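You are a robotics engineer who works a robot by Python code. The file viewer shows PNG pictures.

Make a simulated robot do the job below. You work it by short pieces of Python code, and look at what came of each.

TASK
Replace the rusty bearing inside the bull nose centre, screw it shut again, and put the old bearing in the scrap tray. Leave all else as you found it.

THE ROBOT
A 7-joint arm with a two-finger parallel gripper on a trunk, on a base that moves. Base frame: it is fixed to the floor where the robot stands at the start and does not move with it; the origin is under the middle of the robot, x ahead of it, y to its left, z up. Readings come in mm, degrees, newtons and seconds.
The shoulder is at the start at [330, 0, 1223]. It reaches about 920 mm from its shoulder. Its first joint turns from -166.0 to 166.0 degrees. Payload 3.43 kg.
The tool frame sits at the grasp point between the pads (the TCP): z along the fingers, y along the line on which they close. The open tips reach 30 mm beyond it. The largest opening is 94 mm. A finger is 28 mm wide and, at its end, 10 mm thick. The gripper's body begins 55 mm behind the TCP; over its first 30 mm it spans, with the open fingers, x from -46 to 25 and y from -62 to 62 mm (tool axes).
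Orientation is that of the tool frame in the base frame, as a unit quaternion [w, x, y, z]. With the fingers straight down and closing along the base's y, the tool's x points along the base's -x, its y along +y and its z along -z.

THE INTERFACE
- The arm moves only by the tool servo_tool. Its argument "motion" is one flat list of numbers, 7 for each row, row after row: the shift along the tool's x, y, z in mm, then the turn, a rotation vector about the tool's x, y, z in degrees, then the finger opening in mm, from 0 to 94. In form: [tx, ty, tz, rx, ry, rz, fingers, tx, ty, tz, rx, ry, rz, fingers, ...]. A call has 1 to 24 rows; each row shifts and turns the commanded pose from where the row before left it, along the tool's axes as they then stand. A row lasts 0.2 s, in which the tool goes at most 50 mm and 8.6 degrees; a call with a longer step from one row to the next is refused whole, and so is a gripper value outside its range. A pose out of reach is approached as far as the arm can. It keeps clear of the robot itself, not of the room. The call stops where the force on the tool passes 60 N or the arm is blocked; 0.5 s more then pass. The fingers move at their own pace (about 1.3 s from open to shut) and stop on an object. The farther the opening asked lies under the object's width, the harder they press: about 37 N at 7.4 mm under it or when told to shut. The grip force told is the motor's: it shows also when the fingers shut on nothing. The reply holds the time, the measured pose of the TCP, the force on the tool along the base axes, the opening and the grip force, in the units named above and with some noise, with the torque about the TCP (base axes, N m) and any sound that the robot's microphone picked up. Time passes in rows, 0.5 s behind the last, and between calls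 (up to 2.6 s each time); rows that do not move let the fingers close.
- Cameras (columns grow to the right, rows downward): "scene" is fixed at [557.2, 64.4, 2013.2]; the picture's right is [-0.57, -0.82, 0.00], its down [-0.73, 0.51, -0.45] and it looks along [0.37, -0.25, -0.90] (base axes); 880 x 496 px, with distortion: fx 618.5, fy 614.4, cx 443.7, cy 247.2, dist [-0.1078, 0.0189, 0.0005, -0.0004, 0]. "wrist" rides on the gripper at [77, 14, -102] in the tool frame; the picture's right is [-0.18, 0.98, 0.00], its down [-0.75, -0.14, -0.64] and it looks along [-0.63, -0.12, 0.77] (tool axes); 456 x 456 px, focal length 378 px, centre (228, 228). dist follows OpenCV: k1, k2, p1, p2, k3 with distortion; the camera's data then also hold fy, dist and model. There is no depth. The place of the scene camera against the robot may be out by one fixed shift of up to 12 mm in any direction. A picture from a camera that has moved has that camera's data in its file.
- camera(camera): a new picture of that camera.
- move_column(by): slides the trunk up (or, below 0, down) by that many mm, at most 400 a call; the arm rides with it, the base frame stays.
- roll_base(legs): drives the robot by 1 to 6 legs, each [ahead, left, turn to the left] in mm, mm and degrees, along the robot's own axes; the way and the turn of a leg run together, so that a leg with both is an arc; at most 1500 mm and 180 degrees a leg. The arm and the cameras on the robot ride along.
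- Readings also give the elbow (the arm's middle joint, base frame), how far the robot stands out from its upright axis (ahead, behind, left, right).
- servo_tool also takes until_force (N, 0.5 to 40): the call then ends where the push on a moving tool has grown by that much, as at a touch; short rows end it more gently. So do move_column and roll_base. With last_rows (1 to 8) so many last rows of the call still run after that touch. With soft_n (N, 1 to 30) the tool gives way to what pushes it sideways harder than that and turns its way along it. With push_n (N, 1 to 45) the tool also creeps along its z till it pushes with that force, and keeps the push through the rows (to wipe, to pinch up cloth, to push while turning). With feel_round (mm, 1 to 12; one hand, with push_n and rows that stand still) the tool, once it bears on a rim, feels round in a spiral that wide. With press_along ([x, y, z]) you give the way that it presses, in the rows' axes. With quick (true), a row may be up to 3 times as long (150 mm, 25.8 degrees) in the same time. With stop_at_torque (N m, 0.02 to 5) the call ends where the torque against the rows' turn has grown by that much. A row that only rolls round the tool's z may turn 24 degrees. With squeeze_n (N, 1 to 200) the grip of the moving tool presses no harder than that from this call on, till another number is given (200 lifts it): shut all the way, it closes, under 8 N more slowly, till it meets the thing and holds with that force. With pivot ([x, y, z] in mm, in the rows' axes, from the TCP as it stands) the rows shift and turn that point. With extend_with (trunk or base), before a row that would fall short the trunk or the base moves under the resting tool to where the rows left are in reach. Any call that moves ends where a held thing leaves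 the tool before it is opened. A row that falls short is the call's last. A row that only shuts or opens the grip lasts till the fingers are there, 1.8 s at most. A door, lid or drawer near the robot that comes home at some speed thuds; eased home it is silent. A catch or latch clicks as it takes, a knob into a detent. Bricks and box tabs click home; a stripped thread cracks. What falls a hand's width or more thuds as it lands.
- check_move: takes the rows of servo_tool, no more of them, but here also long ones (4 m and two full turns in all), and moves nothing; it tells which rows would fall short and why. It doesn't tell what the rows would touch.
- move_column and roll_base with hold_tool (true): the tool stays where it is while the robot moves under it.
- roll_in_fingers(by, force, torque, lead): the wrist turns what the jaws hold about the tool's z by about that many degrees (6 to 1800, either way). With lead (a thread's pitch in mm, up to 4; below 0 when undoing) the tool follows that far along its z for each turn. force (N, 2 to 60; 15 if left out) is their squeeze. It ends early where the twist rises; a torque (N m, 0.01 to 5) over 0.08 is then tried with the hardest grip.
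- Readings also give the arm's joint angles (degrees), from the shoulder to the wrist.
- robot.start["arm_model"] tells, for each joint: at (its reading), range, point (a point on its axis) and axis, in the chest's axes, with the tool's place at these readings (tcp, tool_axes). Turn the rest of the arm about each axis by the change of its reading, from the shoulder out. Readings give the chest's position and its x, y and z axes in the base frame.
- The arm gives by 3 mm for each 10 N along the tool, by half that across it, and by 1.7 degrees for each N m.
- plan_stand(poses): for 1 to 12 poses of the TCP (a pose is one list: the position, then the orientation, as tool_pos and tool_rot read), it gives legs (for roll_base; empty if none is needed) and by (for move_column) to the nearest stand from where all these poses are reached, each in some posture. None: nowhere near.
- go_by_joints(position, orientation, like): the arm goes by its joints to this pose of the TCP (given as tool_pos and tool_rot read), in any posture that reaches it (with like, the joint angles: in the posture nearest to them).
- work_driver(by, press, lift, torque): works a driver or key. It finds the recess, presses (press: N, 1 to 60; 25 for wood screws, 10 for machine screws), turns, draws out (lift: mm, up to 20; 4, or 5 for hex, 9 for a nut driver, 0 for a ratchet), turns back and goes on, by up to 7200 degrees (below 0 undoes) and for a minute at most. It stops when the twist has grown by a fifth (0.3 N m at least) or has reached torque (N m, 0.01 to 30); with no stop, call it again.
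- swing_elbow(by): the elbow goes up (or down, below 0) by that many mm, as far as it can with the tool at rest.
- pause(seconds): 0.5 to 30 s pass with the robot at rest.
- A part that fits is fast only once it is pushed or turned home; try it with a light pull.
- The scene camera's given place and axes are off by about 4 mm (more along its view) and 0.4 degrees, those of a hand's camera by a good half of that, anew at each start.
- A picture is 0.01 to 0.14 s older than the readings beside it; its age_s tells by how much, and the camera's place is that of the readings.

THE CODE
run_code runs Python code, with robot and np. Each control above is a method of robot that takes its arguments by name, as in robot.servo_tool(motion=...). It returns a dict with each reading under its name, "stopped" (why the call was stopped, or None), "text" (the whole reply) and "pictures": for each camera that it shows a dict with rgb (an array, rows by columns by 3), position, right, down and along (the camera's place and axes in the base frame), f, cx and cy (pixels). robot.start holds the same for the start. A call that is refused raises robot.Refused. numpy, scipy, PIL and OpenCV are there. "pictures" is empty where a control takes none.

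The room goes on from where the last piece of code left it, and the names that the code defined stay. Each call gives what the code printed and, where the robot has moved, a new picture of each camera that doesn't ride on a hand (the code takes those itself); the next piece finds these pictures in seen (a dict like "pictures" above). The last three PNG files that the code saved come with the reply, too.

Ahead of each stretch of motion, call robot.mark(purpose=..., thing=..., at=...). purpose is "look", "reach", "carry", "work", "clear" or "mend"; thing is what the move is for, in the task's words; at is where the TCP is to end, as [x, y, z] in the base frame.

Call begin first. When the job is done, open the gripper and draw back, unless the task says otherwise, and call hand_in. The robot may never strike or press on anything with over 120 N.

Request:
begin()

```text
The code runs in /workdir/runs/start0.
clock: 0.0
tool_pos: [452.3, 307.0, 1250.7]
tool_rot: [0.0, 0.0, 1.0, 0.0]
ft_force: [0.2, 0.4, -0.8]
wrist_torque: [-0.03, 0.01, 0.02]
opening: 93.9
grasp_force: 0.1
joint angles: [-124.2, 101.1, 59.1, 112.3, -113.6, -113.1, 3.9]
elbow: [155.0, 317.5, 1313.7]
trunk travel left (down, up): [-418.0, 192.0]
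robot x, y, heading: [4.6, -1.7, -0.1]
stands out: [550.0, 450.0, 424.0, 290.0]
chest position: [330.1, -0.3, 1224.1]
chest axes: [[1.0, 0.0, -0.0001], [0.0, 1.0, -0.0001], [0.0001, 0.0001, 1.0]]
at 0 s; pictures: scene
```

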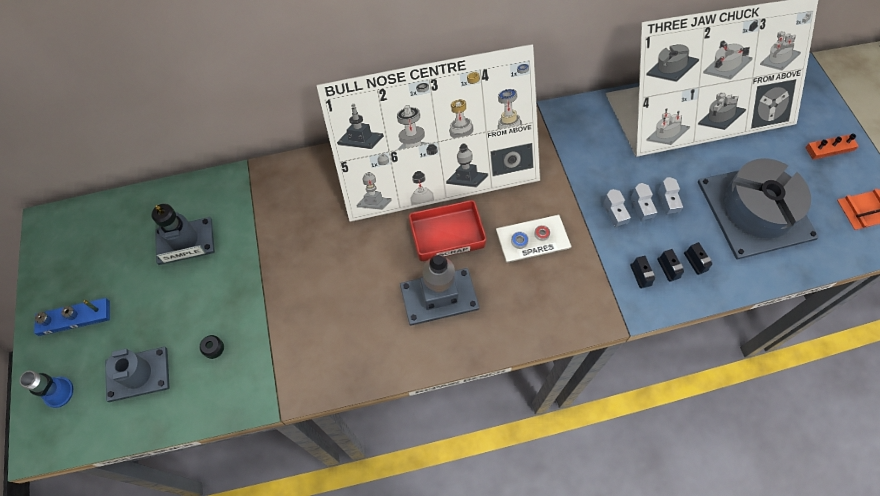

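```python
from PIL import Image
import cv2
print(robot.start.keys())
print(robot.start['arm_model'])
p=robot.start['pictures']['scene']
print({k:v for k,v in p.items() if k!='rgb'})
im=Image.fromarray(p['rgb'])
im.crop((310,35,550,230)).resize((1440,1170),Image.LANCZOS).save('a.png')
im.crop((385,190,585,335)).resize((1400,1015),Image.LANCZOS).save('b.png')
```

```text
dict_keys(['stopped', 'text', 'clock', 'tool_pos', 'tool_rot', 'ft_force', 'wrist_torque', 'opening', 'grasp_force', 'joint angles', 'elbow', 'trunk travel left (down, up)', 'robot x, y, heading', 'stands out', 'chest position', 'chest axes', 'pictures', 'arm_model'])
{'at': [-124.18, 101.06, 59.11, 112.29, -113.62, -113.15, 3.89], 'range': [[-164.0, 164.0], [-66.0, 124.0], [-147.0, 147.0], [2.0, 147.0], [-164.0, 164.0], [-115.0, 115.0], [-172.0, 172.0]], 'point': [[-0.1, -0.2, 100.2], [-0.1, -0.2, 0.2], [-61.5, 90.2, 21.6], [-175.9, 316.1, 90.4], [-87.6, 356.6, 145.6], [122.0, 306.1, 233.6], [122.0, 306.2, 163.6]], 'axis': [[0.0001, 0.0001, -1.0], [0.8273, 0.5618, 0.0001], [-0.5514, 0.8119, 0.192], [0.3322, 0.4248, -0.8422], [0.9172, 0.0628, 0.3935], [0.0685, -0.9977, -0.0004], [0.0003, 0.0005, -1.0]], 'slides': [False, False, False, False, False, False, False], 'tcp': [122.0, 306.2, 28.6], 'tool_axes': [[-1.0, -0.0007, -0.0003], [-0.0007, 1.0, 0.0005], [0.0003, 0.0005, -1.0]]}
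{'position': array([ 557.2,   64.4, 2013.2]), 'right': array([-0.5711, -0.8209,  0.    ]), 'down': array([-0.7349,  0.5113, -0.4455]), 'along': array([ 0.3657, -0.2544, -0.8953]), 'f': 618.5, 'cx': 443.7, 'cy': 247.2, 'fy': 614.4, 'dist': array([-0.1078,  0.0189,  0.0005, -0.0004,  0.    ]), 'model': 'radial', 'age_s': 0.084}
at 0 s; pictures: a.png, b.png
```

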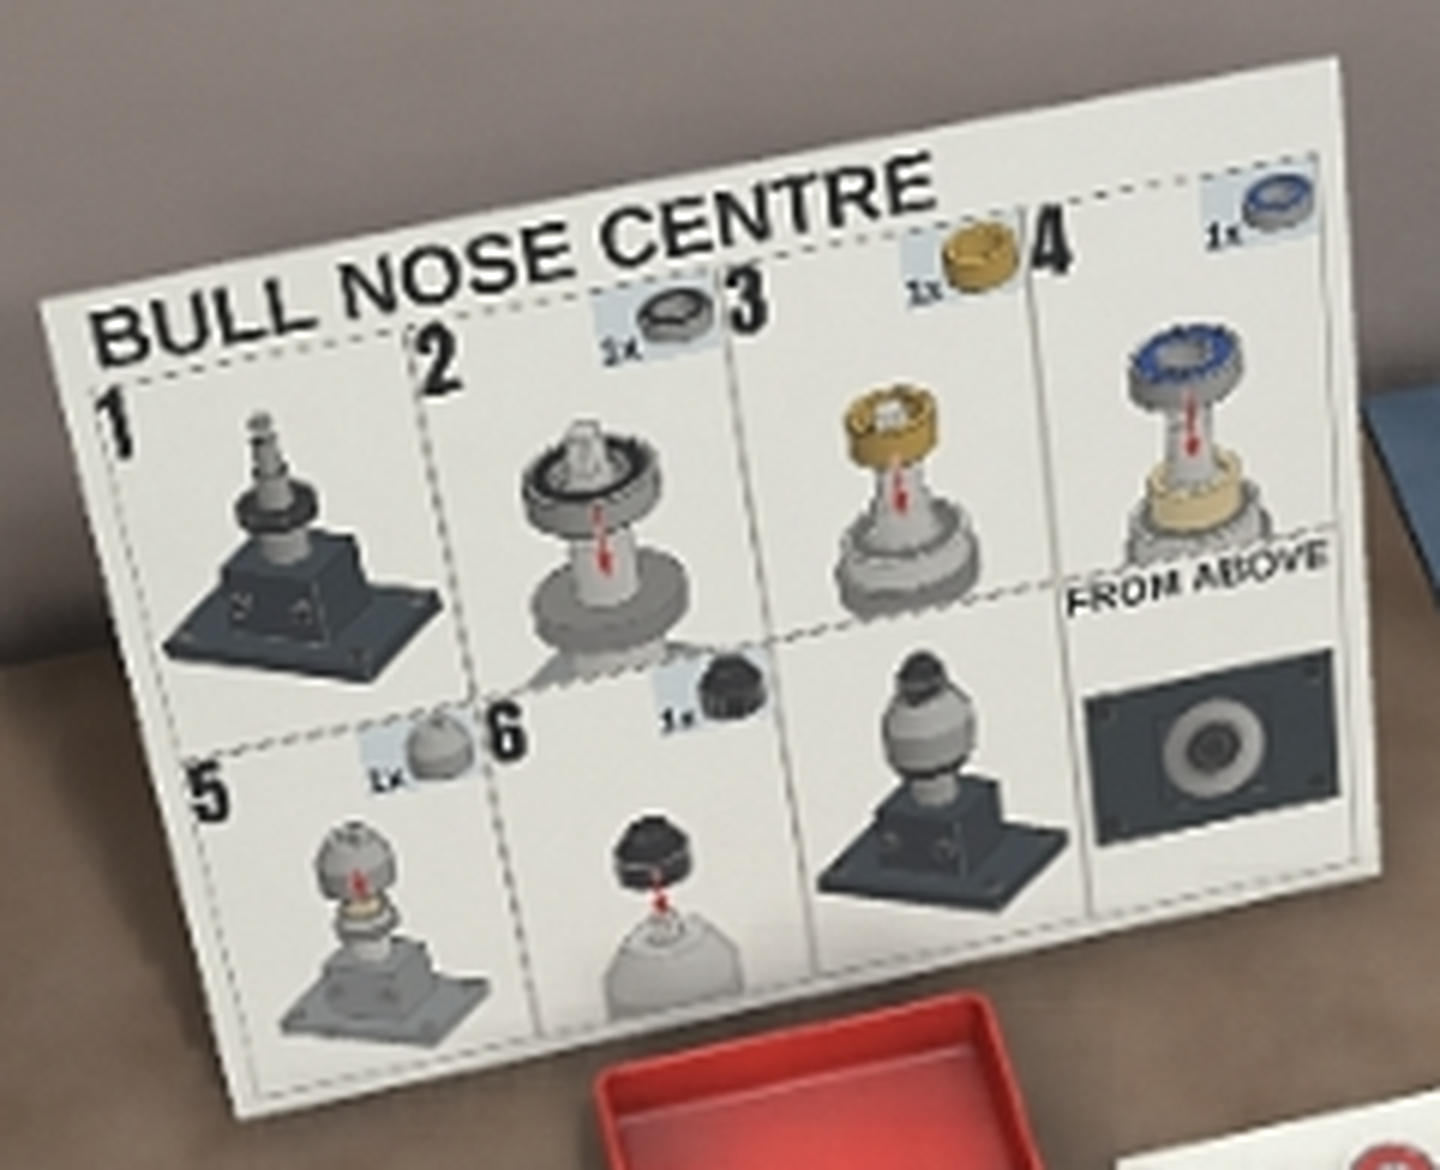

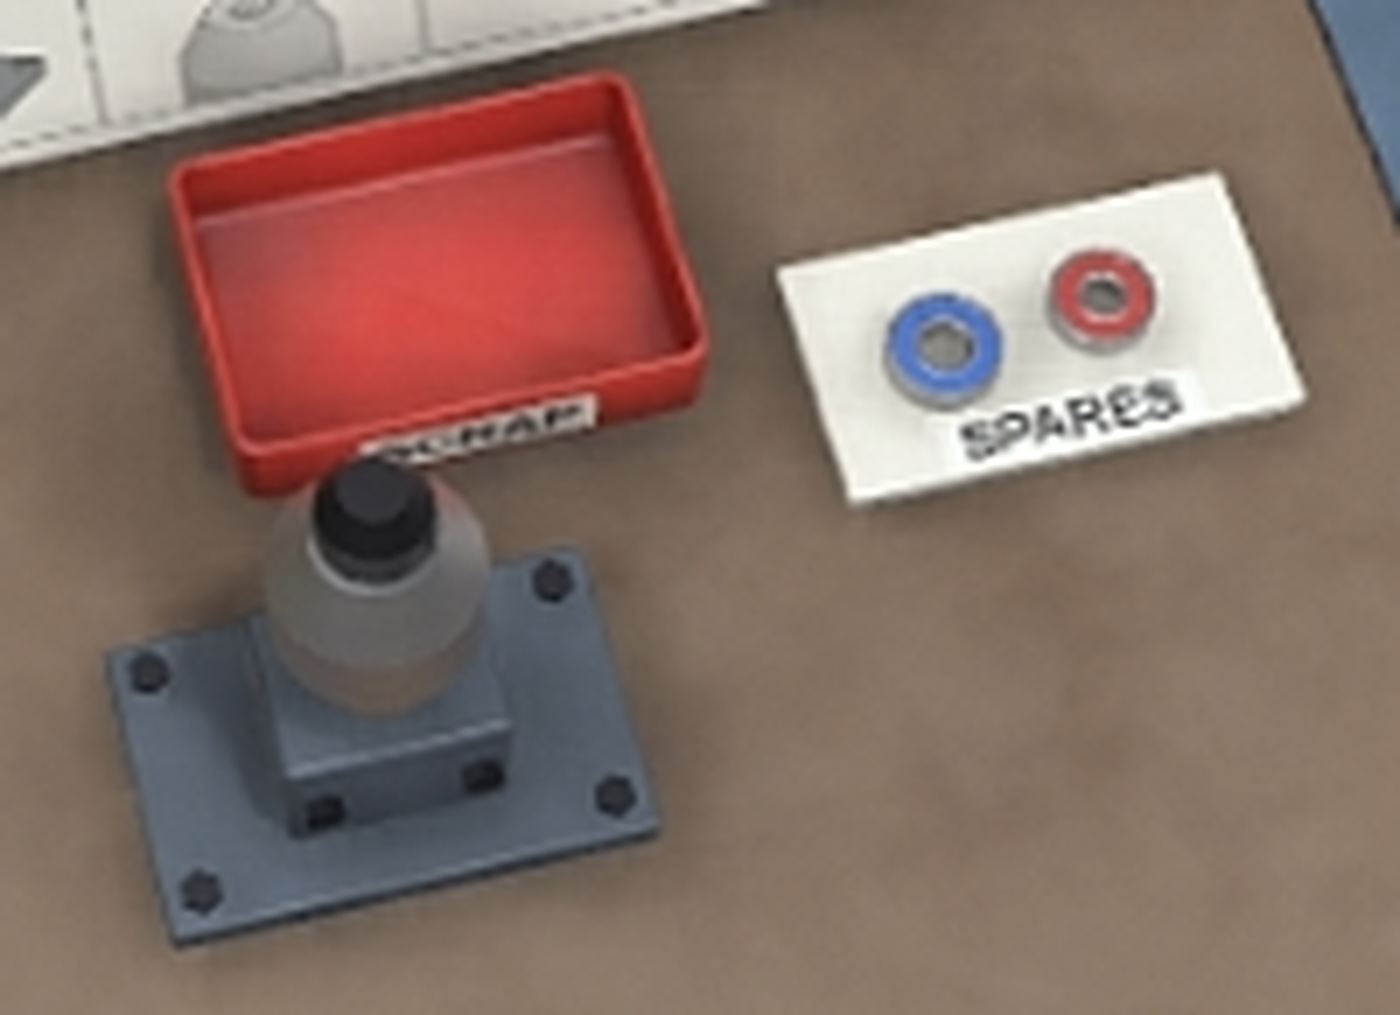

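```python
from scipy.spatial.transform import Rotation as Rot
def shot(cam,n=1):
    acc=[]
    for i in range(n):
        r=robot.camera(camera=cam); p=r['pictures'][cam]; acc.append(p['rgb'].astype(float))
    p=dict(p); p['rgb']=np.clip(np.mean(acc,0),0,255).astype(np.uint8); p['r']=r
    return p
S0=shot('scene',8)
W0=shot('wrist')
print(W0['r']['text'])
print({k:v for k,v in W0.items() if k not in('rgb','r')})
Image.fromarray(W0['rgb']).resize((912,912),Image.LANCZOS).save('w.png')
im=Image.fromarray(S0['rgb'])
im.resize((1760,992),Image.LANCZOS).save('a.png')
im.crop((385,190,585,335)).resize((1400,1015),Image.BICUBIC).save('b.png')
```

```text
taken
{'position': array([ 374.4,  319.7, 1353.4]), 'right': array([1.840e-01, 9.829e-01, 6.000e-04]), 'down': array([ 0.7527, -0.1412,  0.6431]), 'along': array([ 0.6322, -0.1179, -0.7658]), 'f': 377.7, 'cx': 228.0, 'cy': 228.0, 'age_s': 0.033}
at 0 s; pictures: w.png, a.png, b.png
```

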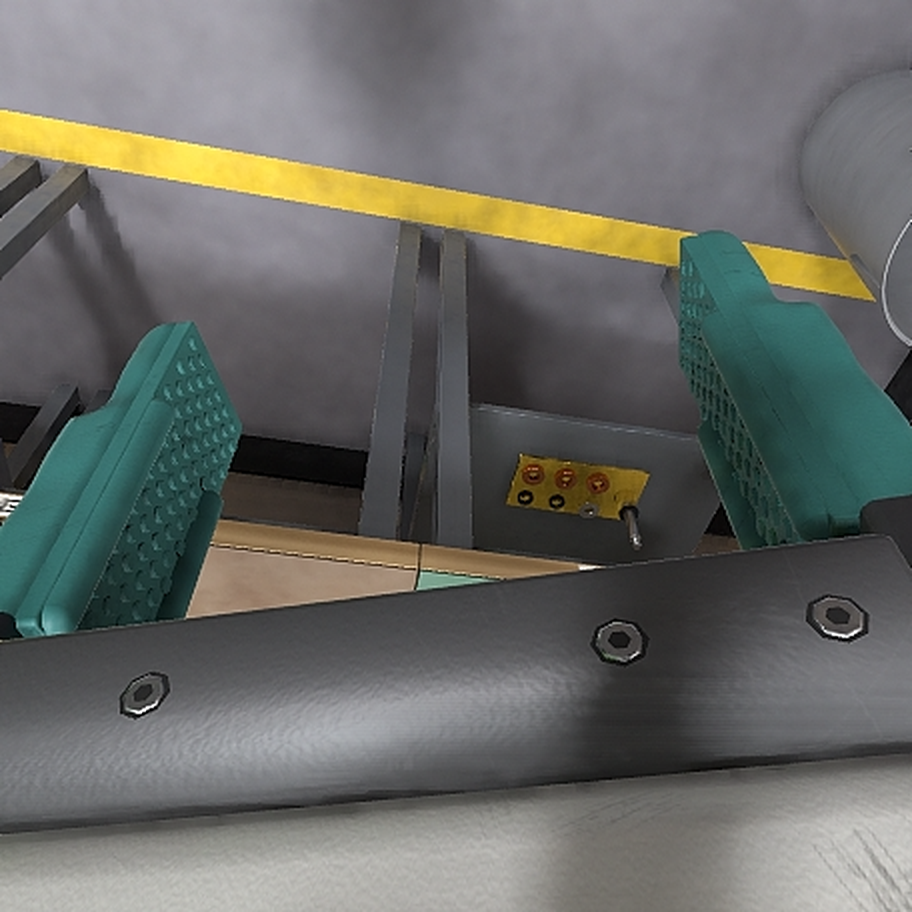

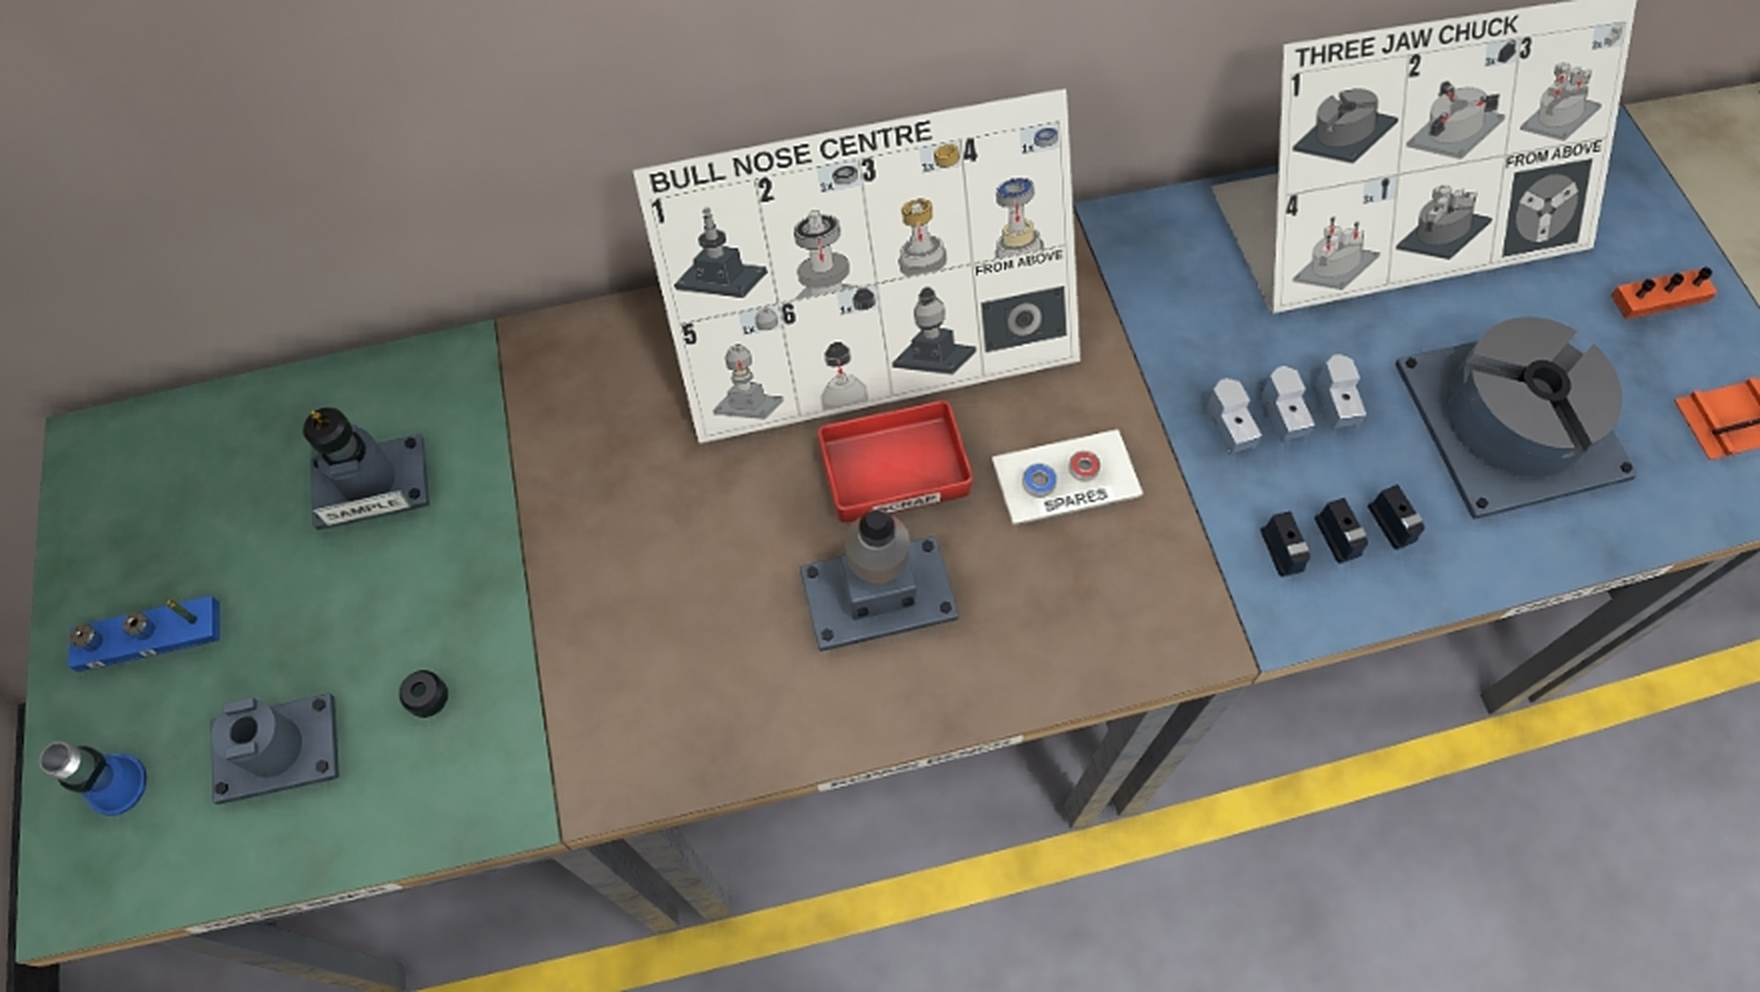

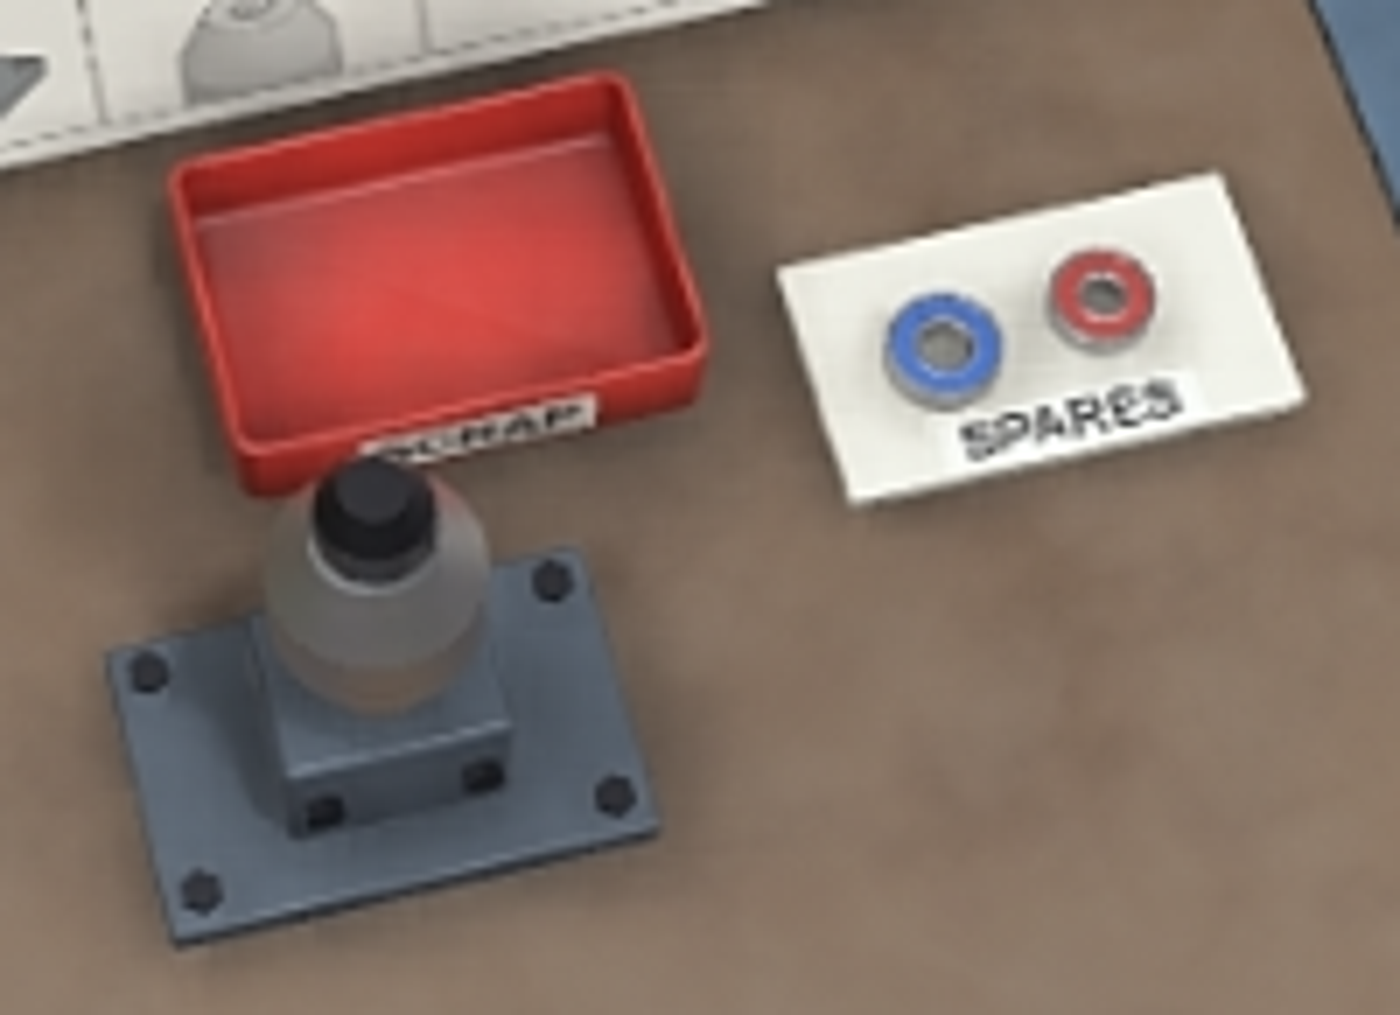

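```python
def ray(p,u,v):
    if 'dist' in p and p['dist'] is not None:
        K=np.array([[p['f'],0,p['cx']],[0,p.get('fy',p['f']),p['cy']],[0,0,1]])
        x,y=cv2.undistortPoints(np.array([[[u,v]]],float),K,np.array(p['dist'],float))[0,0]
    else:
        x,y=(u-p['cx'])/p['f'],(v-p['cy'])/p['f']
    d=np.array(p['along'])+x*np.array(p['right'])+y*np.array(p['down'])
    return np.array(p['position'],float),d/np.linalg.norm(d)
def onz(p,u,v,z):
    o,d=ray(p,u,v); return o+d*(z-o[2])/d[2]
def proj(p,X):
    X=np.atleast_2d(X)-p['position']
    c=np.stack([X@p['right'],X@p['down'],X@p['along']],1)
    if 'dist' in p:
        K=np.array([[p['f'],0,p['cx']],[0,p.get('fy',p['f']),p['cy']],[0,0,1]])
        return cv2.projectPoints(c,np.zeros(3),np.zeros(3),K,np.array(p['dist'],float))[0][:,0]
    return c[:,:2]/c[:,2:]*p['f']+[p['cx'],p['cy']]
def tri(rs):
    A=np.zeros((3,3));b=np.zeros(3)
    for o,d in rs:
        M=np.eye(3)-np.outer(d,d);A+=M;b+=M@o
    X=np.linalg.solve(A,b)
    return X,[np.linalg.norm(np.cross(X-o,d)) for o,d in rs]
np.set_printoptions(precision=2,suppress=True)
X,e=tri([ray(S0,281.3,421.3),ray(W0,209,284)]);print(X,e)
zt=X[2]
for n,(u,v) in dict(frontL=(281.3,421.3),frontR=(629,336),backL=(248,160),backR=(538,101),plateFL=(410,324),plateFR=(479,308),plateBL=(400,283),plateBR=(467.5,268),blue=(520,240),red=(542.5,233),trayFL=(420,261),trayFR=(485,247),boardL=(349,221),boardR=(540,180)).items():
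    print(n,onz(S0,u,v,zt))
for h in (100,130,160,190): print(h,onz(S0,438.3,260,zt+h))
```

```text
[896.65 187.13 877.51] [np.float64(1.310456133003084), np.float64(1.31045613300317)]
frontL [897.3  188.31 877.51]
frontR [ 657.72 -442.41  877.51]
backL [1451.37  -24.21  877.51]
backR [1211.71 -661.    877.51]
plateFL [ 921.22 -109.43  877.51]
plateFR [ 871.8  -238.62  877.51]
plateBL [1004.97 -140.9   877.51]
plateBR [ 954.94 -270.78  877.51]
blue [ 944.78 -397.32  877.51]
red [ 930.95 -446.09  877.51]
trayFL [1022.71 -200.87  877.51]
trayFR [ 973.07 -328.16  877.51]
boardL [1185.54 -130.34  877.51]
boardR [1036.42 -524.57  877.51]
100 [ 964.09 -206.47  977.51]
130 [ 952.3  -198.63 1007.51]
160 [ 940.51 -190.78 1037.51]
190 [ 928.73 -182.93 1067.51]
at 0 s; pictures: none, as the robot has not moved
```

```python
def Rdown(yaw):
    return (Rot.from_euler('z',yaw,degrees=True)*Rot.from_quat([0,1,0,0]))
def q_of(R):
    x,y,z,w=R.as_quat(); return [float(w),float(x),float(y),float(z)]
def R_of(q): return Rot.from_quat([q[1],q[2],q[3],q[0]])
pts=[(935,-188,1150),(935,-188,1000),(1040,-280,920),(1040,-280,1080),(942,-395,905),(942,-395,1080),(850,-330,905),(960,-30,905)]
poses=[list(map(float,p))+q_of(Rdown(-20.8)) for p in pts]
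print(robot.plan_stand(poses=poses))
AM=robot.start['arm_model']
def fk(q,full=False):
    T=np.eye(4); P=[]
    for i in range(7):
        a=np.array(AM['axis'][i]);a=a/np.linalg.norm(a);p=np.array(AM['point'][i])
        P.append(T[:3,:3]@p+T[:3,3])
        R=Rot.from_rotvec(a*np.radians(q[i]-AM['at'][i])).as_matrix()
        M=np.eye(4);M[:3,:3]=R;M[:3,3]=p-R@p
        T=T@M
    pos=T[:3,:3]@AM['tcp']+T[:3,3]; R=T[:3,:3]@np.array(AM['tool_axes']).T
    return (pos,R,P) if full else (pos,R)
from scipy.optimize import least_squares
lo,hi=np.array(AM['range']).T
def ik(pos,R,q0):
    def f(q):
        p,r=fk(q)
        return np.r_[p-pos,Rot.from_matrix(r@R.T).as_rotvec()*300,(q-q0)*0.02]
    s=least_squares(f,np.clip(q0,lo+.1,hi-.1),bounds=(lo,hi));return s.x,np.linalg.norm(s.fun[:6])
for bx,by,hd,dz in [(0,0,0,0),(110,-100,-20.8,100),(120,0,-20.8,100),(120,0,-20.8,150)]:
    Rz=Rot.from_euler('z',hd,degrees=True).as_matrix(); ch=np.array([bx,by,0])+Rz@[325.5,1,1224+dz]
    q=np.array(AM['at']);print(bx,by,hd,ch)
    for p in pts:
        q,e=ik(Rz.T@(np.array(p)-ch),Rz.T@Rdown(-20.8).as_matrix(),q);print('  ',p,q.round(),round(e,1),(Rz@fk(q,1)[2][3]+ch).round())
```

```text
{'stopped': None, 'text': 'legs: [[225.0, 0.0, 0.0]]\nby: 0.0', 'legs': [[225.0, 0.0, 0.0]], 'by': 0.0, 'pictures': {}}
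0 0 0 [ 325.5    1.  1224. ]
   (935, -188, 1150) [ -10.   99.   83.   45.  -92. -101.  -16.] 0.0 [ 692.   25. 1288.]
   (935, -188, 1000) [-12.  87.  88.  51. -86. -90. -18.] 0.0 [ 696.   40. 1207.]
   (1040, -280, 920) [ 27.  83. -94.  23.  89. -77.  17.] 47.2 [ 669. -134. 1174.]
   (1040, -280, 1080) [ 27.  95. -90.  23.  90. -90.  17.] 43.7 [ 671. -135. 1254.]
   (942, -395, 905) [ 39.  81. -94.  23.  90. -78.   6.] 20.1 [ 635. -198. 1166.]
   (942, -395, 1080) [ 39.  95. -89.  23.  90. -93.   5.] 14.8 [ 638. -200. 1255.]
   (850, -330, 905) [  27.   81. -147.    2.  148.  -86.   -6.] 61.4 [ 655. -147. 1133.]
   (960, -30, 905) [  -2.   81. -147.    2.  147.  -84.   24.] 49.0 [ 686.   34. 1134.]
110 -100 -20.8 [ 414.64 -214.65 1324.  ]
   (935, -188, 1150) [-68.  88.  83.  85. -88. -97. -17.] 0.0 [ 693.   33. 1317.]
   (935, -188, 1000) [-68.  77.  92.  83. -77. -86. -15.] 0.0 [ 686.   26. 1237.]
   (1040, -280, 920) [-41.  72.  89.  42. -77. -77.  -2.] 0.0 [ 758. -129. 1208.]
   (1040, -280, 1080) [-45.  84.  85.  54. -82. -90.  -8.] 0.0 [ 766.  -96. 1288.]
   (942, -395, 905) [-40.  69.  93.  65. -72. -78. -28.] 0.0 [ 752. -136. 1187.]
   (942, -395, 1080) [-43.  82.  85.  76. -81. -92. -33.] 0.0 [ 770. -113. 1276.]
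   (850, -330, 905) [-58.  69. 102.  92. -68. -80. -38.] 0.0 [ 711.  -39. 1182.]
   (960, -30, 905) [-75.  71.  96.  60. -76. -76.  12.] 0.0 [ 651.   45. 1201.]
120 0 -20.8 [ 424.64 -114.65 1324.  ]
   (935, -188, 1150) [-58.  88.  83.  87. -88. -97. -29.] 0.0 [ 744.   78. 1317.]
   (935, -188, 1000) [-58.  77.  93.  84. -77. -86. -27.] 0.0 [ 735.   73. 1237.]
   (1040, -280, 920) [-30.  72.  89.  38. -78. -76.  -9.] 0.0 [ 779.  -96. 1210.]
   (1040, -280, 1080) [-35.  84.  85.  51. -83. -90. -16.] 0.0 [ 792.  -62. 1290.]
   (942, -395, 905) [-26.  69.  92.  56. -74. -77. -32.] 0.0 [ 774. -123. 1193.]
   (942, -395, 1080) [-29.  83.  85.  67. -82. -92. -38.] 0.0 [ 795. -100. 1282.]
   (850, -330, 905) [-43.  69. 100.  86. -69. -79. -47.] 0.0 [ 757.  -21. 1183.]
   (960, -30, 905) [-70.  72.  99.  70. -76. -75.  -3.] 0.0 [ 683.  125. 1202.]
120 0 -20.8 [ 424.64 -114.65 1374.  ]
   (935, -188, 1150) [-58.  83.  85.  87. -83. -95. -28.] 0.0 [ 741.   78. 1332.]
   (935, -188, 1000) [-58.  72.  94.  81. -72. -83. -25.] 0.0 [ 728.   65. 1255.]
   (1040, -280, 920) [-25.  68.  86.  28. -76. -72.  -4.] 0.0 [ 770. -124. 1235.]
   (1040, -280, 1080) [-34.  80.  85.  49. -79. -87. -15.] 0.0 [ 789.  -67. 1311.]
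   (942, -395, 905) [-23.  65.  91.  49. -71. -73. -29.] 0.0 [ 761. -139. 1216.]
   (942, -395, 1080) [-29.  78.  86.  66. -78. -89. -37.] 0.0 [ 790. -102. 1301.]
   (850, -330, 905) [-42.  64. 101.  81. -65. -76. -44.] 0.0 [ 745.  -31. 1204.]
   (960, -30, 905) [-68.  67. 100.  64. -73. -72.  -0.] 0.0 [ 682.  109. 1224.]
at 0 s; pictures: scene
```

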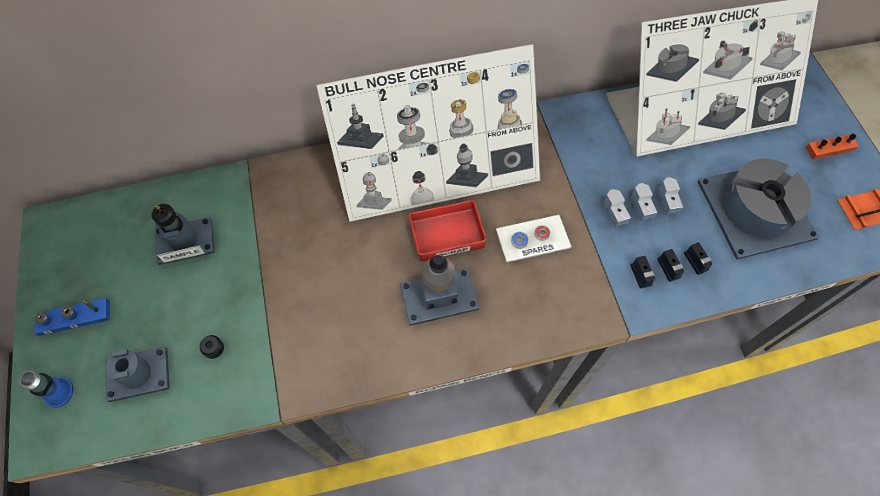

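```python
last=robot.start
LOG=[]
def upd(r,show=True):
    global last
    last=r; LOG.append(r)
    if show: print(r['text'],'\n')
    return r
def pose(): return np.array(last['tool_pos'],float),R_of(last['tool_rot'])
def rounded(P,rad):
    P=[np.array(p,float) for p in P]; out=[P[0]]
    for i in range(1,len(P)-1):
        a,b,c=P[i-1],P[i],P[i+1]
        la,lc=np.linalg.norm(a-b),np.linalg.norm(c-b)
        ra=min(rad,la*(0.5 if i>1 else 0.9)); rc=min(rad,lc*(0.5 if i<len(P)-2 else 0.9))
        s=b+(a-b)/la*ra; e=b+(c-b)/lc*rc
        for t in np.linspace(0,1,15): out.append((1-t)**2*s+2*t*(1-t)*b+t*t*e)
    out.append(P[-1]); return np.array(out)
def plan(wps,R1=None,op=None,step=40,rad=40,n=None,op0=None,frm=None):
    p0,R0=pose() if frm is None else frm
    if R1 is None: R1=R0
    C=rounded([p0]+list(wps),rad); s=np.r_[0,np.cumsum(np.linalg.norm(np.diff(C,axis=0),axis=1))]
    rv=(R0.inv()*R1).as_rotvec(); ang=np.degrees(np.linalg.norm(rv))
    if n is None:
        m=max(s[-1]/step,ang/7.5); n=int(np.ceil(m))+(2 if m>2 else 1 if m>0.7 else 0); n=max(n,1)
    w=np.ones(n)
    if n>=5: w[[0,-1]]=0.3; w[[1,-2]]=0.7
    elif n>=3: w[[0,-1]]=0.5
    u=np.cumsum(w)/w.sum()
    rows=[];pp,Rp=p0,R0
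    for k,t in enumerate(u):
        p=np.array([np.interp(t*s[-1],s,C[:,i]) for i in range(3)]); R=R0*Rot.from_rotvec(rv*t)
        o=op if op0 is None else op0+(op-op0)*t
        rows.append(list(Rp.inv().apply(p-pp))+list(np.degrees((Rp.inv()*R).as_rotvec()))+[o]); pp,Rp=p,R
    return rows
def run(rows,show=True,**kw):
    return upd(robot.servo_tool(motion=[float(x) for r in rows for x in r],**kw),show)
def go(wps,R1=None,op=None,step=40,rad=40,n=None,still=0,show=True,**kw):
    return run(plan(wps,R1,op,step,rad,n)+[[0]*6+[op]]*still,show,**kw)
def savew(p,name,box=None,k=2):
    im=Image.fromarray(p['rgb'])
    if box: im=im.crop(box)
    im.resize((im.width*k,im.height*k),Image.BICUBIC).save(name)
YAW=-20.8; RD=Rdown(YAW)
N=np.array([np.cos(np.radians(YAW)),np.sin(np.radians(YAW)),0]); L=np.array([-N[1],N[0],0]); Z=np.array([0,0,1.])
C0=np.array([936,-188,1047.])
robot.mark(purpose='reach',thing='cap nut of the bull nose centre',at=[936,-188,1055])
upd(robot.roll_base(legs=[[120,0,-20.7]]))
upd(robot.move_column(by=100,hold_tool=True))
T1=C0-90*N+70*L+130*Z
print(T1, robot.check_move(motion=[float(x) for r in plan([T1],RD,94) for x in r])['text'])
```

```text
clock: 1.4
tool_pos: [650.5, 105.9, 1250.3]
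tool_rot: [-0.001, 0.18, 0.984, 0.001]
ft_force: [0.1, 0.0, -0.2]
wrist_torque: [0.0, 0.01, 0.0]
opening: 93.9
grasp_force: 0.0
joint angles: [-124.1, 101.1, 59.1, 112.3, -113.6, -113.2, 3.9]
elbow: [375.8, 221.5, 1316.5]
trunk travel left (down, up): [-418.0, 192.0]
robot x, y, heading: [118.1, -23.9, -20.9]
stands out: [551.0, 450.0, 424.0, 336.0]
chest position: [427.7, -138.4, 1223.0]
chest axes: [[0.9354, -0.3536, -0.0004], [0.3536, 0.9354, -0.0001], [0.0004, -0.0001, 1.0]] 

clock: 3.5
tool_pos: [649.7, 106.5, 1250.5]
tool_rot: [0.0, 0.179, 0.984, 0.0]
ft_force: [-0.6, 0.6, 0.7]
wrist_torque: [0.05, 0.05, 0.0]
opening: 93.9
grasp_force: 0.1
joint angles: [-126.0, 91.9, 67.9, 120.8, -103.4, -107.8, 2.7]
elbow: [366.8, 228.0, 1344.4]
trunk travel left (down, up): [-518.0, 92.0]
robot x, y, heading: [118.2, -23.9, -20.9]
stands out: [550.0, 450.0, 424.0, 336.0]
chest position: [427.1, -138.0, 1319.9]
chest axes: [[0.9355, -0.3532, 0.0], [0.3532, 0.9355, -0.0001], [0.0001, 0.0001, 1.0]] 

[ 876.72  -90.6  1177.  ] every row is in reach
at 4 s; pictures: scene
```

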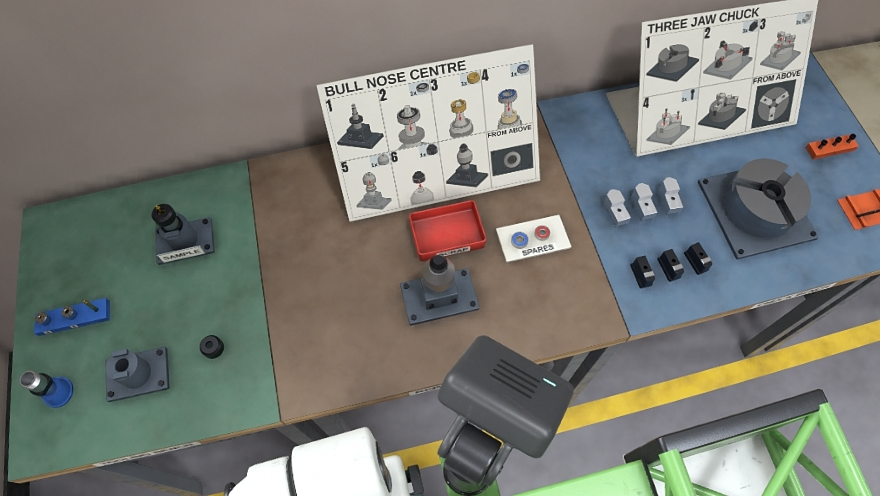

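```python
go([T1],RD,70)
W1=shot('wrist',3); savew(W1,'w.png',k=3)
```

```text
clock: 5.2
tool_pos: [783.0, -12.8, 1205.1]
tool_rot: [-0.001, 0.179, 0.984, 0.0]
ft_force: [-0.8, -0.2, -0.3]
wrist_torque: [-0.02, -0.02, -0.02]
opening: 69.9
grasp_force: 0.0
joint angles: [-98.0, 99.8, 83.1, 114.3, -101.7, -92.3, -17.2]
elbow: [542.2, 210.5, 1393.0]
out of reach, approached as far as the arm can: row 6 (row 6: the arm would meet the robot's body; short by 6.0 mm and 0.0 degrees)
joints allow a turn about the tool's z of: [0.0, -160.0]
trunk travel left (down, up): [-518.0, 92.0]
robot x, y, heading: [118.1, -23.9, -20.9]
stands out: [679.0, 450.0, 437.0, 336.0]
chest position: [426.1, -136.9, 1322.2]
chest axes: [[0.9356, -0.3532, -0.0001], [0.3532, 0.9356, -0.0001], [0.0002, 0.0001, 1.0]]
at 5 s; pictures: scene, w.png
```

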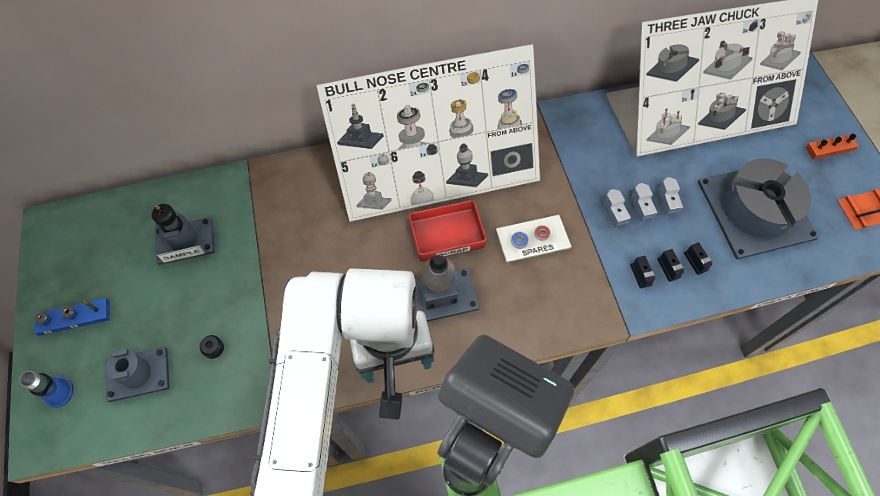

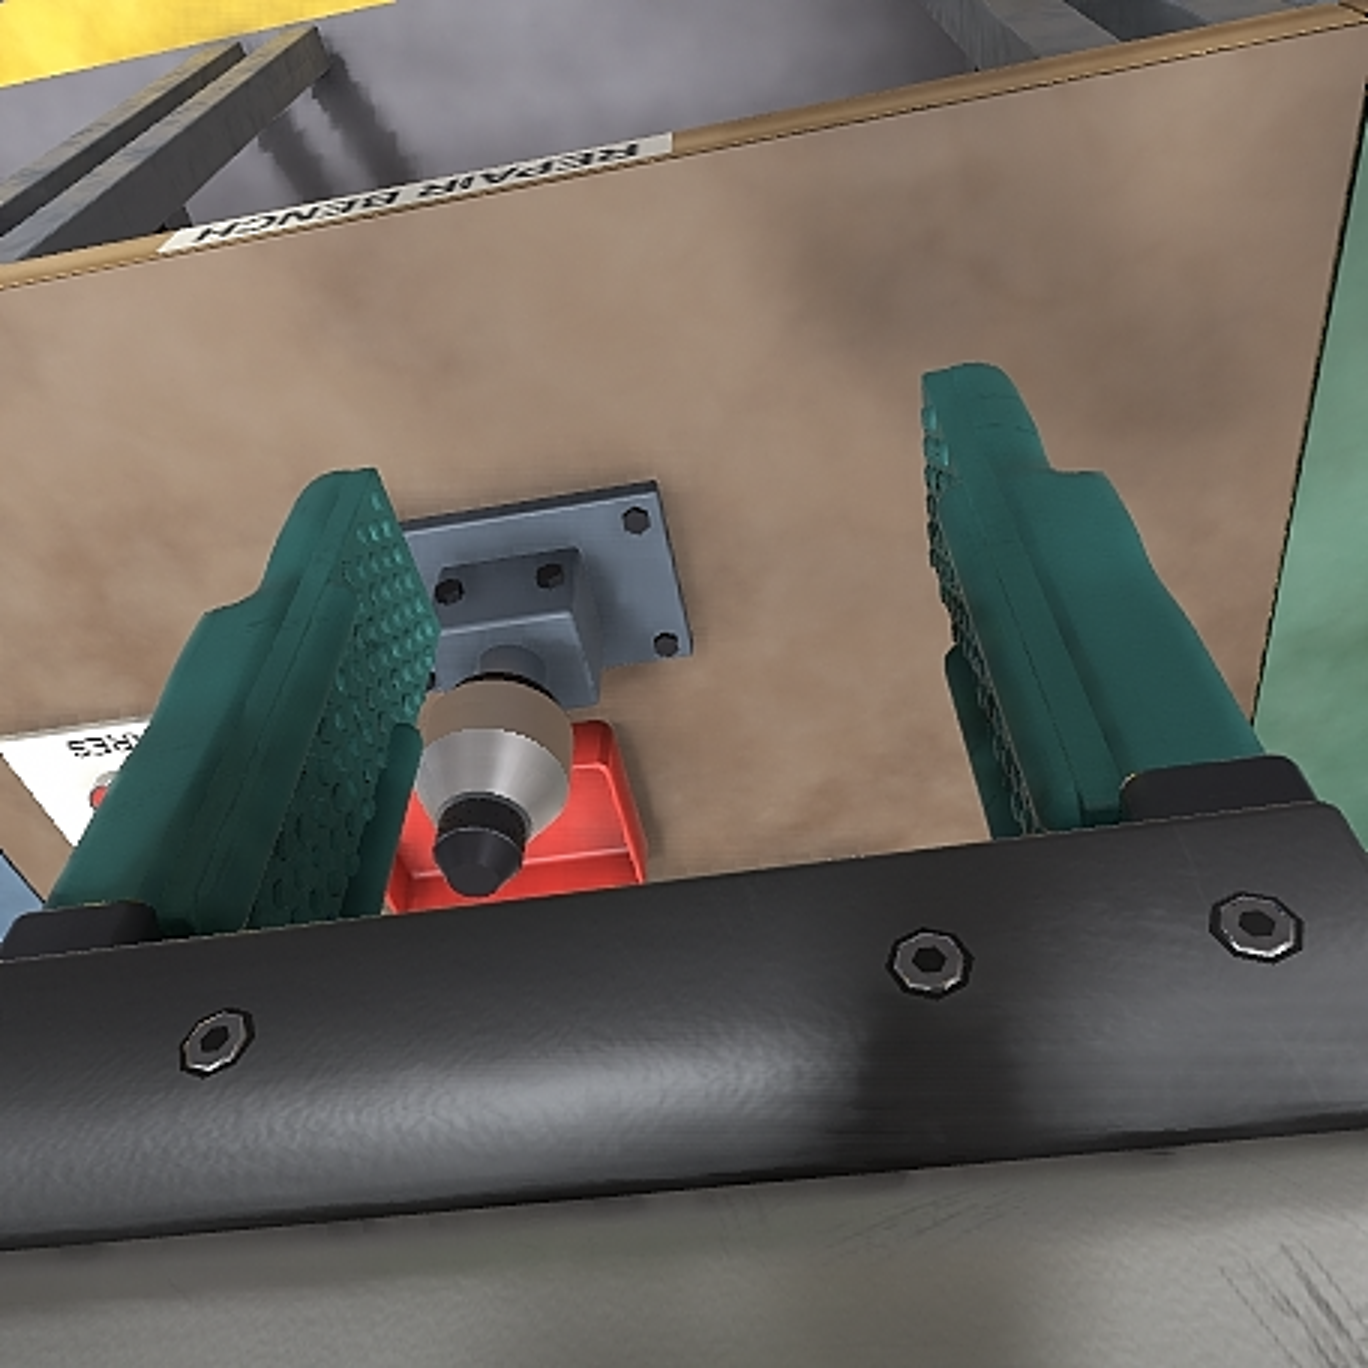

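```python
savew(W1,'w.png',box=(120,150,240,310),k=8)
savew(S0,'b.png',box=(395,245,490,330),k=12)
for z in (1450,1550,1650): print(onz(S0,485,337,z),onz(S0,440,380,z))
print(tri([ray(S0,438.3-.5,260-.5),ray(W1,477/3-.5,881/3-.5)]))
for T in (T1,C0-50*N+70*L+100*Z,C0+70*Z):
    print(T, robot.check_move(motion=[float(x) for r in plan([T],RD,70) for x in r])['text'])
```

```text
[ 686.05  -73.06 1450.  ] [ 676.15  -14.2  1450.  ]
[ 663.17  -48.65 1550.  ] [ 655.03   -0.24 1550.  ]
[ 640.29  -24.24 1650.  ] [ 633.91   13.71 1650.  ]
(array([ 932.36, -185.15, 1059.99]), [np.float64(0.7056102905378139), np.float64(0.7056102905378524)])
[ 876.72  -90.6  1177.  ] would fall short: row 1, 2, 3, 4, 5, 6 (row 1: the arm would meet the robot's body; short by 10.0 mm and 0.0 degrees; another posture of the arm reaches the last pose; with extend_with the robot looks for a place from which the rows are in reach)
[ 914.12 -104.81 1147.  ] would fall short: row 1, 2, 3, 4, 5, 6, 7 (row 1: the arm would meet the robot's body; short by 10.0 mm and 0.0 degrees; another posture of the arm reaches the last pose; with extend_with the robot looks for a place from which the rows are in reach)
[ 936. -188. 1117.] would fall short: row 1, 2, 3, 4, 5, 6, 7, 8, 9 (row 1: the arm would meet the robot's body; short by 11.0 mm and 0.0 degrees; another posture of the arm reaches the last pose; with extend_with the robot looks for a place from which the rows are in reach)
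at 5 s; pictures: scene, w.png, b.png
```

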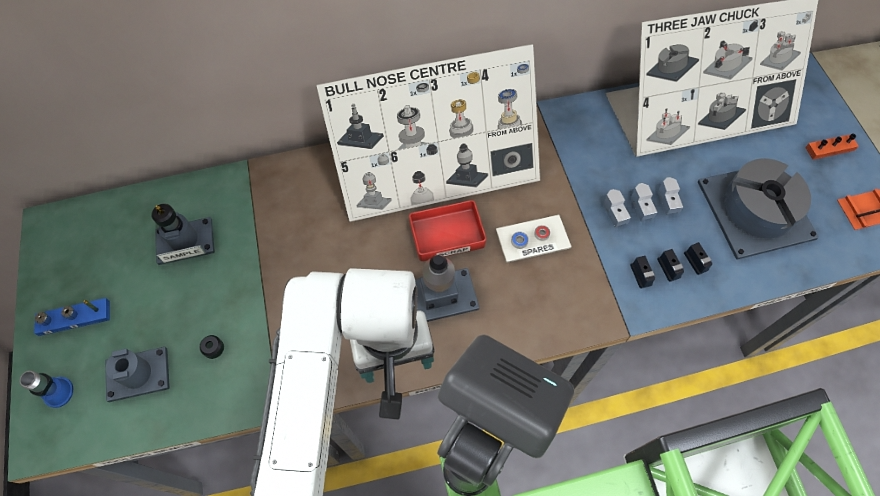

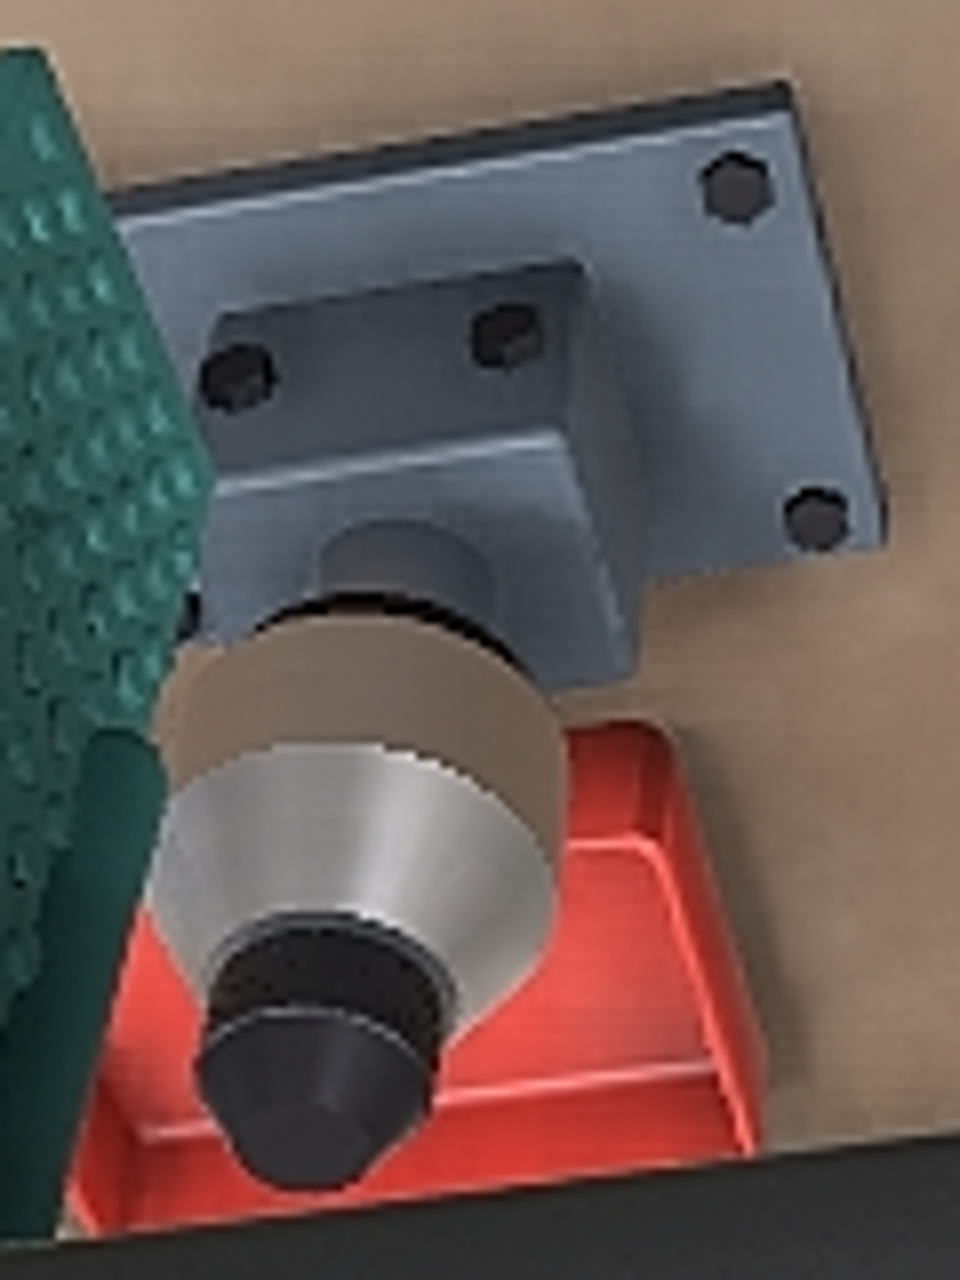

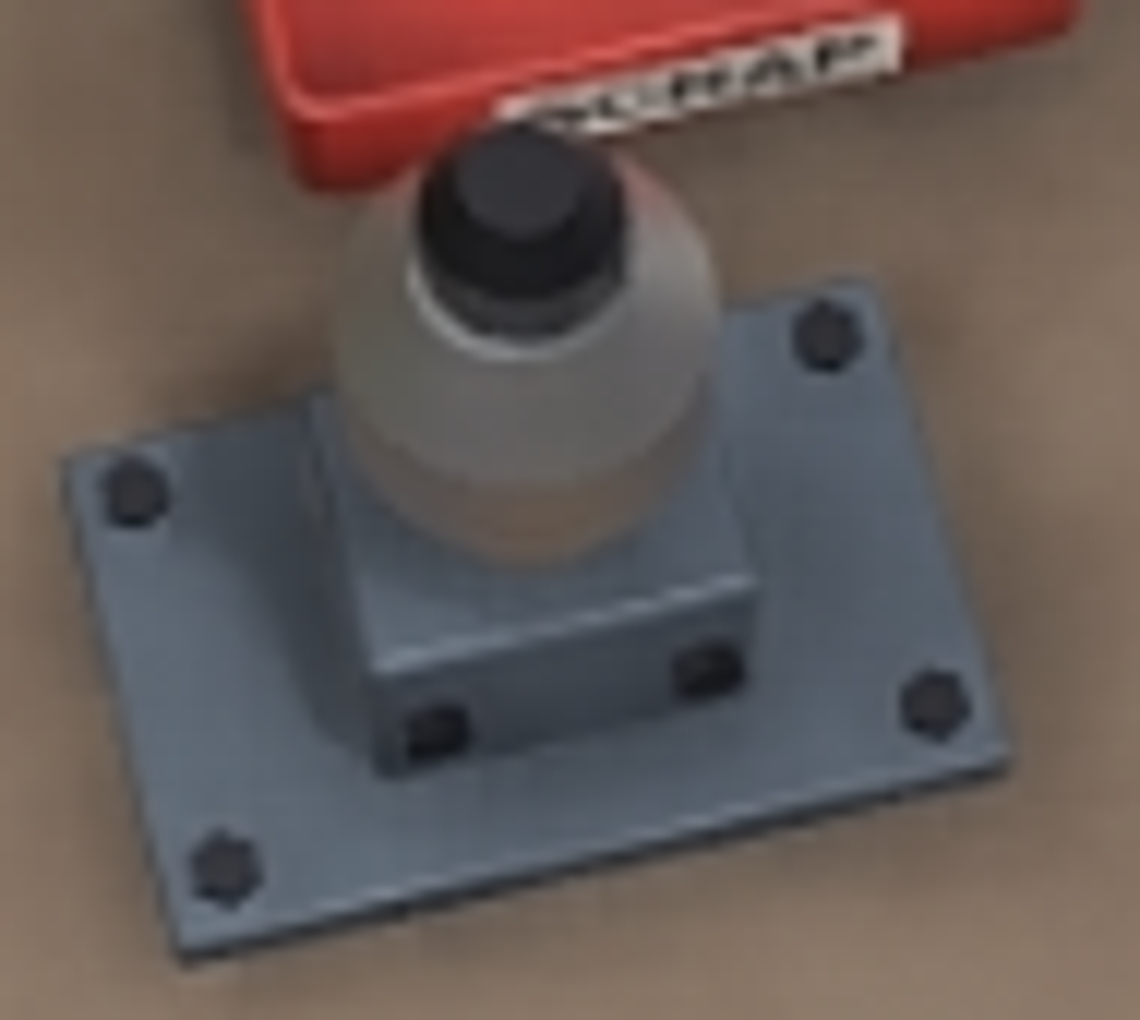

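```python
def chk(rows): return robot.check_move(motion=[float(x) for r in rows for x in r])['text']
p0,R0=pose()
for n,d in dict(fw=N,back=-N,left=L,right=-L,down=-Z,up=Z,fd=N-Z,fl=N+L).items():
    print(n,chk(plan([p0+40*d],RD,70,n=3)))
C0=np.array([932.5,-185,1060.])
for via in (p0+100*N,p0+100*N-40*Z,p0+60*N-40*Z,p0-50*Z):
    print(via,chk(plan([via,C0-40*N+50*L+85*Z],RD,70)))
```

```text
fw would fall short: row 1, 2, 3 (row 1: the arm would meet the robot's body; short by 11.0 mm and 0.0 degrees; another posture of the arm reaches the last pose; with extend_with the robot looks for a place from which the rows are in reach)
back every row is in reach
left every row is in reach
right would fall short: row 1, 2, 3 (row 1: the arm would meet the robot's body; short by 10.0 mm and 0.0 degrees; another posture of the arm reaches the last pose; with extend_with the robot looks for a place from which the rows are in reach)
down would fall short: row 3 (row 3: the arm would meet the robot's body; short by 8.0 mm and 0.0 degrees; another posture of the arm reaches the last pose; with extend_with the robot looks for a place from which the rows are in reach)
up every row is in reach
fd would fall short: row 1, 2, 3 (row 1: the arm would meet the robot's body; short by 14.0 mm and 0.0 degrees; another posture of the arm reaches the last pose; with extend_with the robot looks for a place from which the rows are in reach)
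fl would fall short: row 1, 2, 3 (row 1: the arm would meet the robot's body; short by 15.0 mm and 0.0 degrees; another posture of the arm reaches the last pose; with extend_with the robot looks for a place from which the rows are in reach)
[ 876.48  -48.31 1205.1 ] would fall short: row 1, 2, 3, 4, 5, 6, 7 (row 1: the arm would meet the robot's body; short by 12.0 mm and 0.0 degrees; another posture of the arm reaches the last pose; with extend_with the robot looks for a place from which the rows are in reach)
[ 876.48  -48.31 1165.1 ] would fall short: row 1, 2, 3, 4, 5, 6, 7 (row 1: the arm would meet the robot's body; short by 12.0 mm and 0.0 degrees; another posture of the arm reaches the last pose; with extend_with the robot looks for a place from which the rows are in reach)
[ 839.09  -34.11 1165.1 ] would fall short: row 1, 2, 3, 4, 5, 6, 7 (row 1: the arm would meet the robot's body; short by 11.0 mm and 0.0 degrees; another posture of the arm reaches the last pose; with extend_with the robot looks for a place from which the rows are in reach)
[ 783.   -12.8 1155.1] would fall short: row 2, 3, 4, 5, 6, 7, 8 (row 2: the arm would meet the robot's body; short by 22.0 mm and 0.0 degrees; another posture of the arm reaches the last pose; with extend_with the robot looks for a place from which the rows are in reach)
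at 5 s; pictures: scene
```

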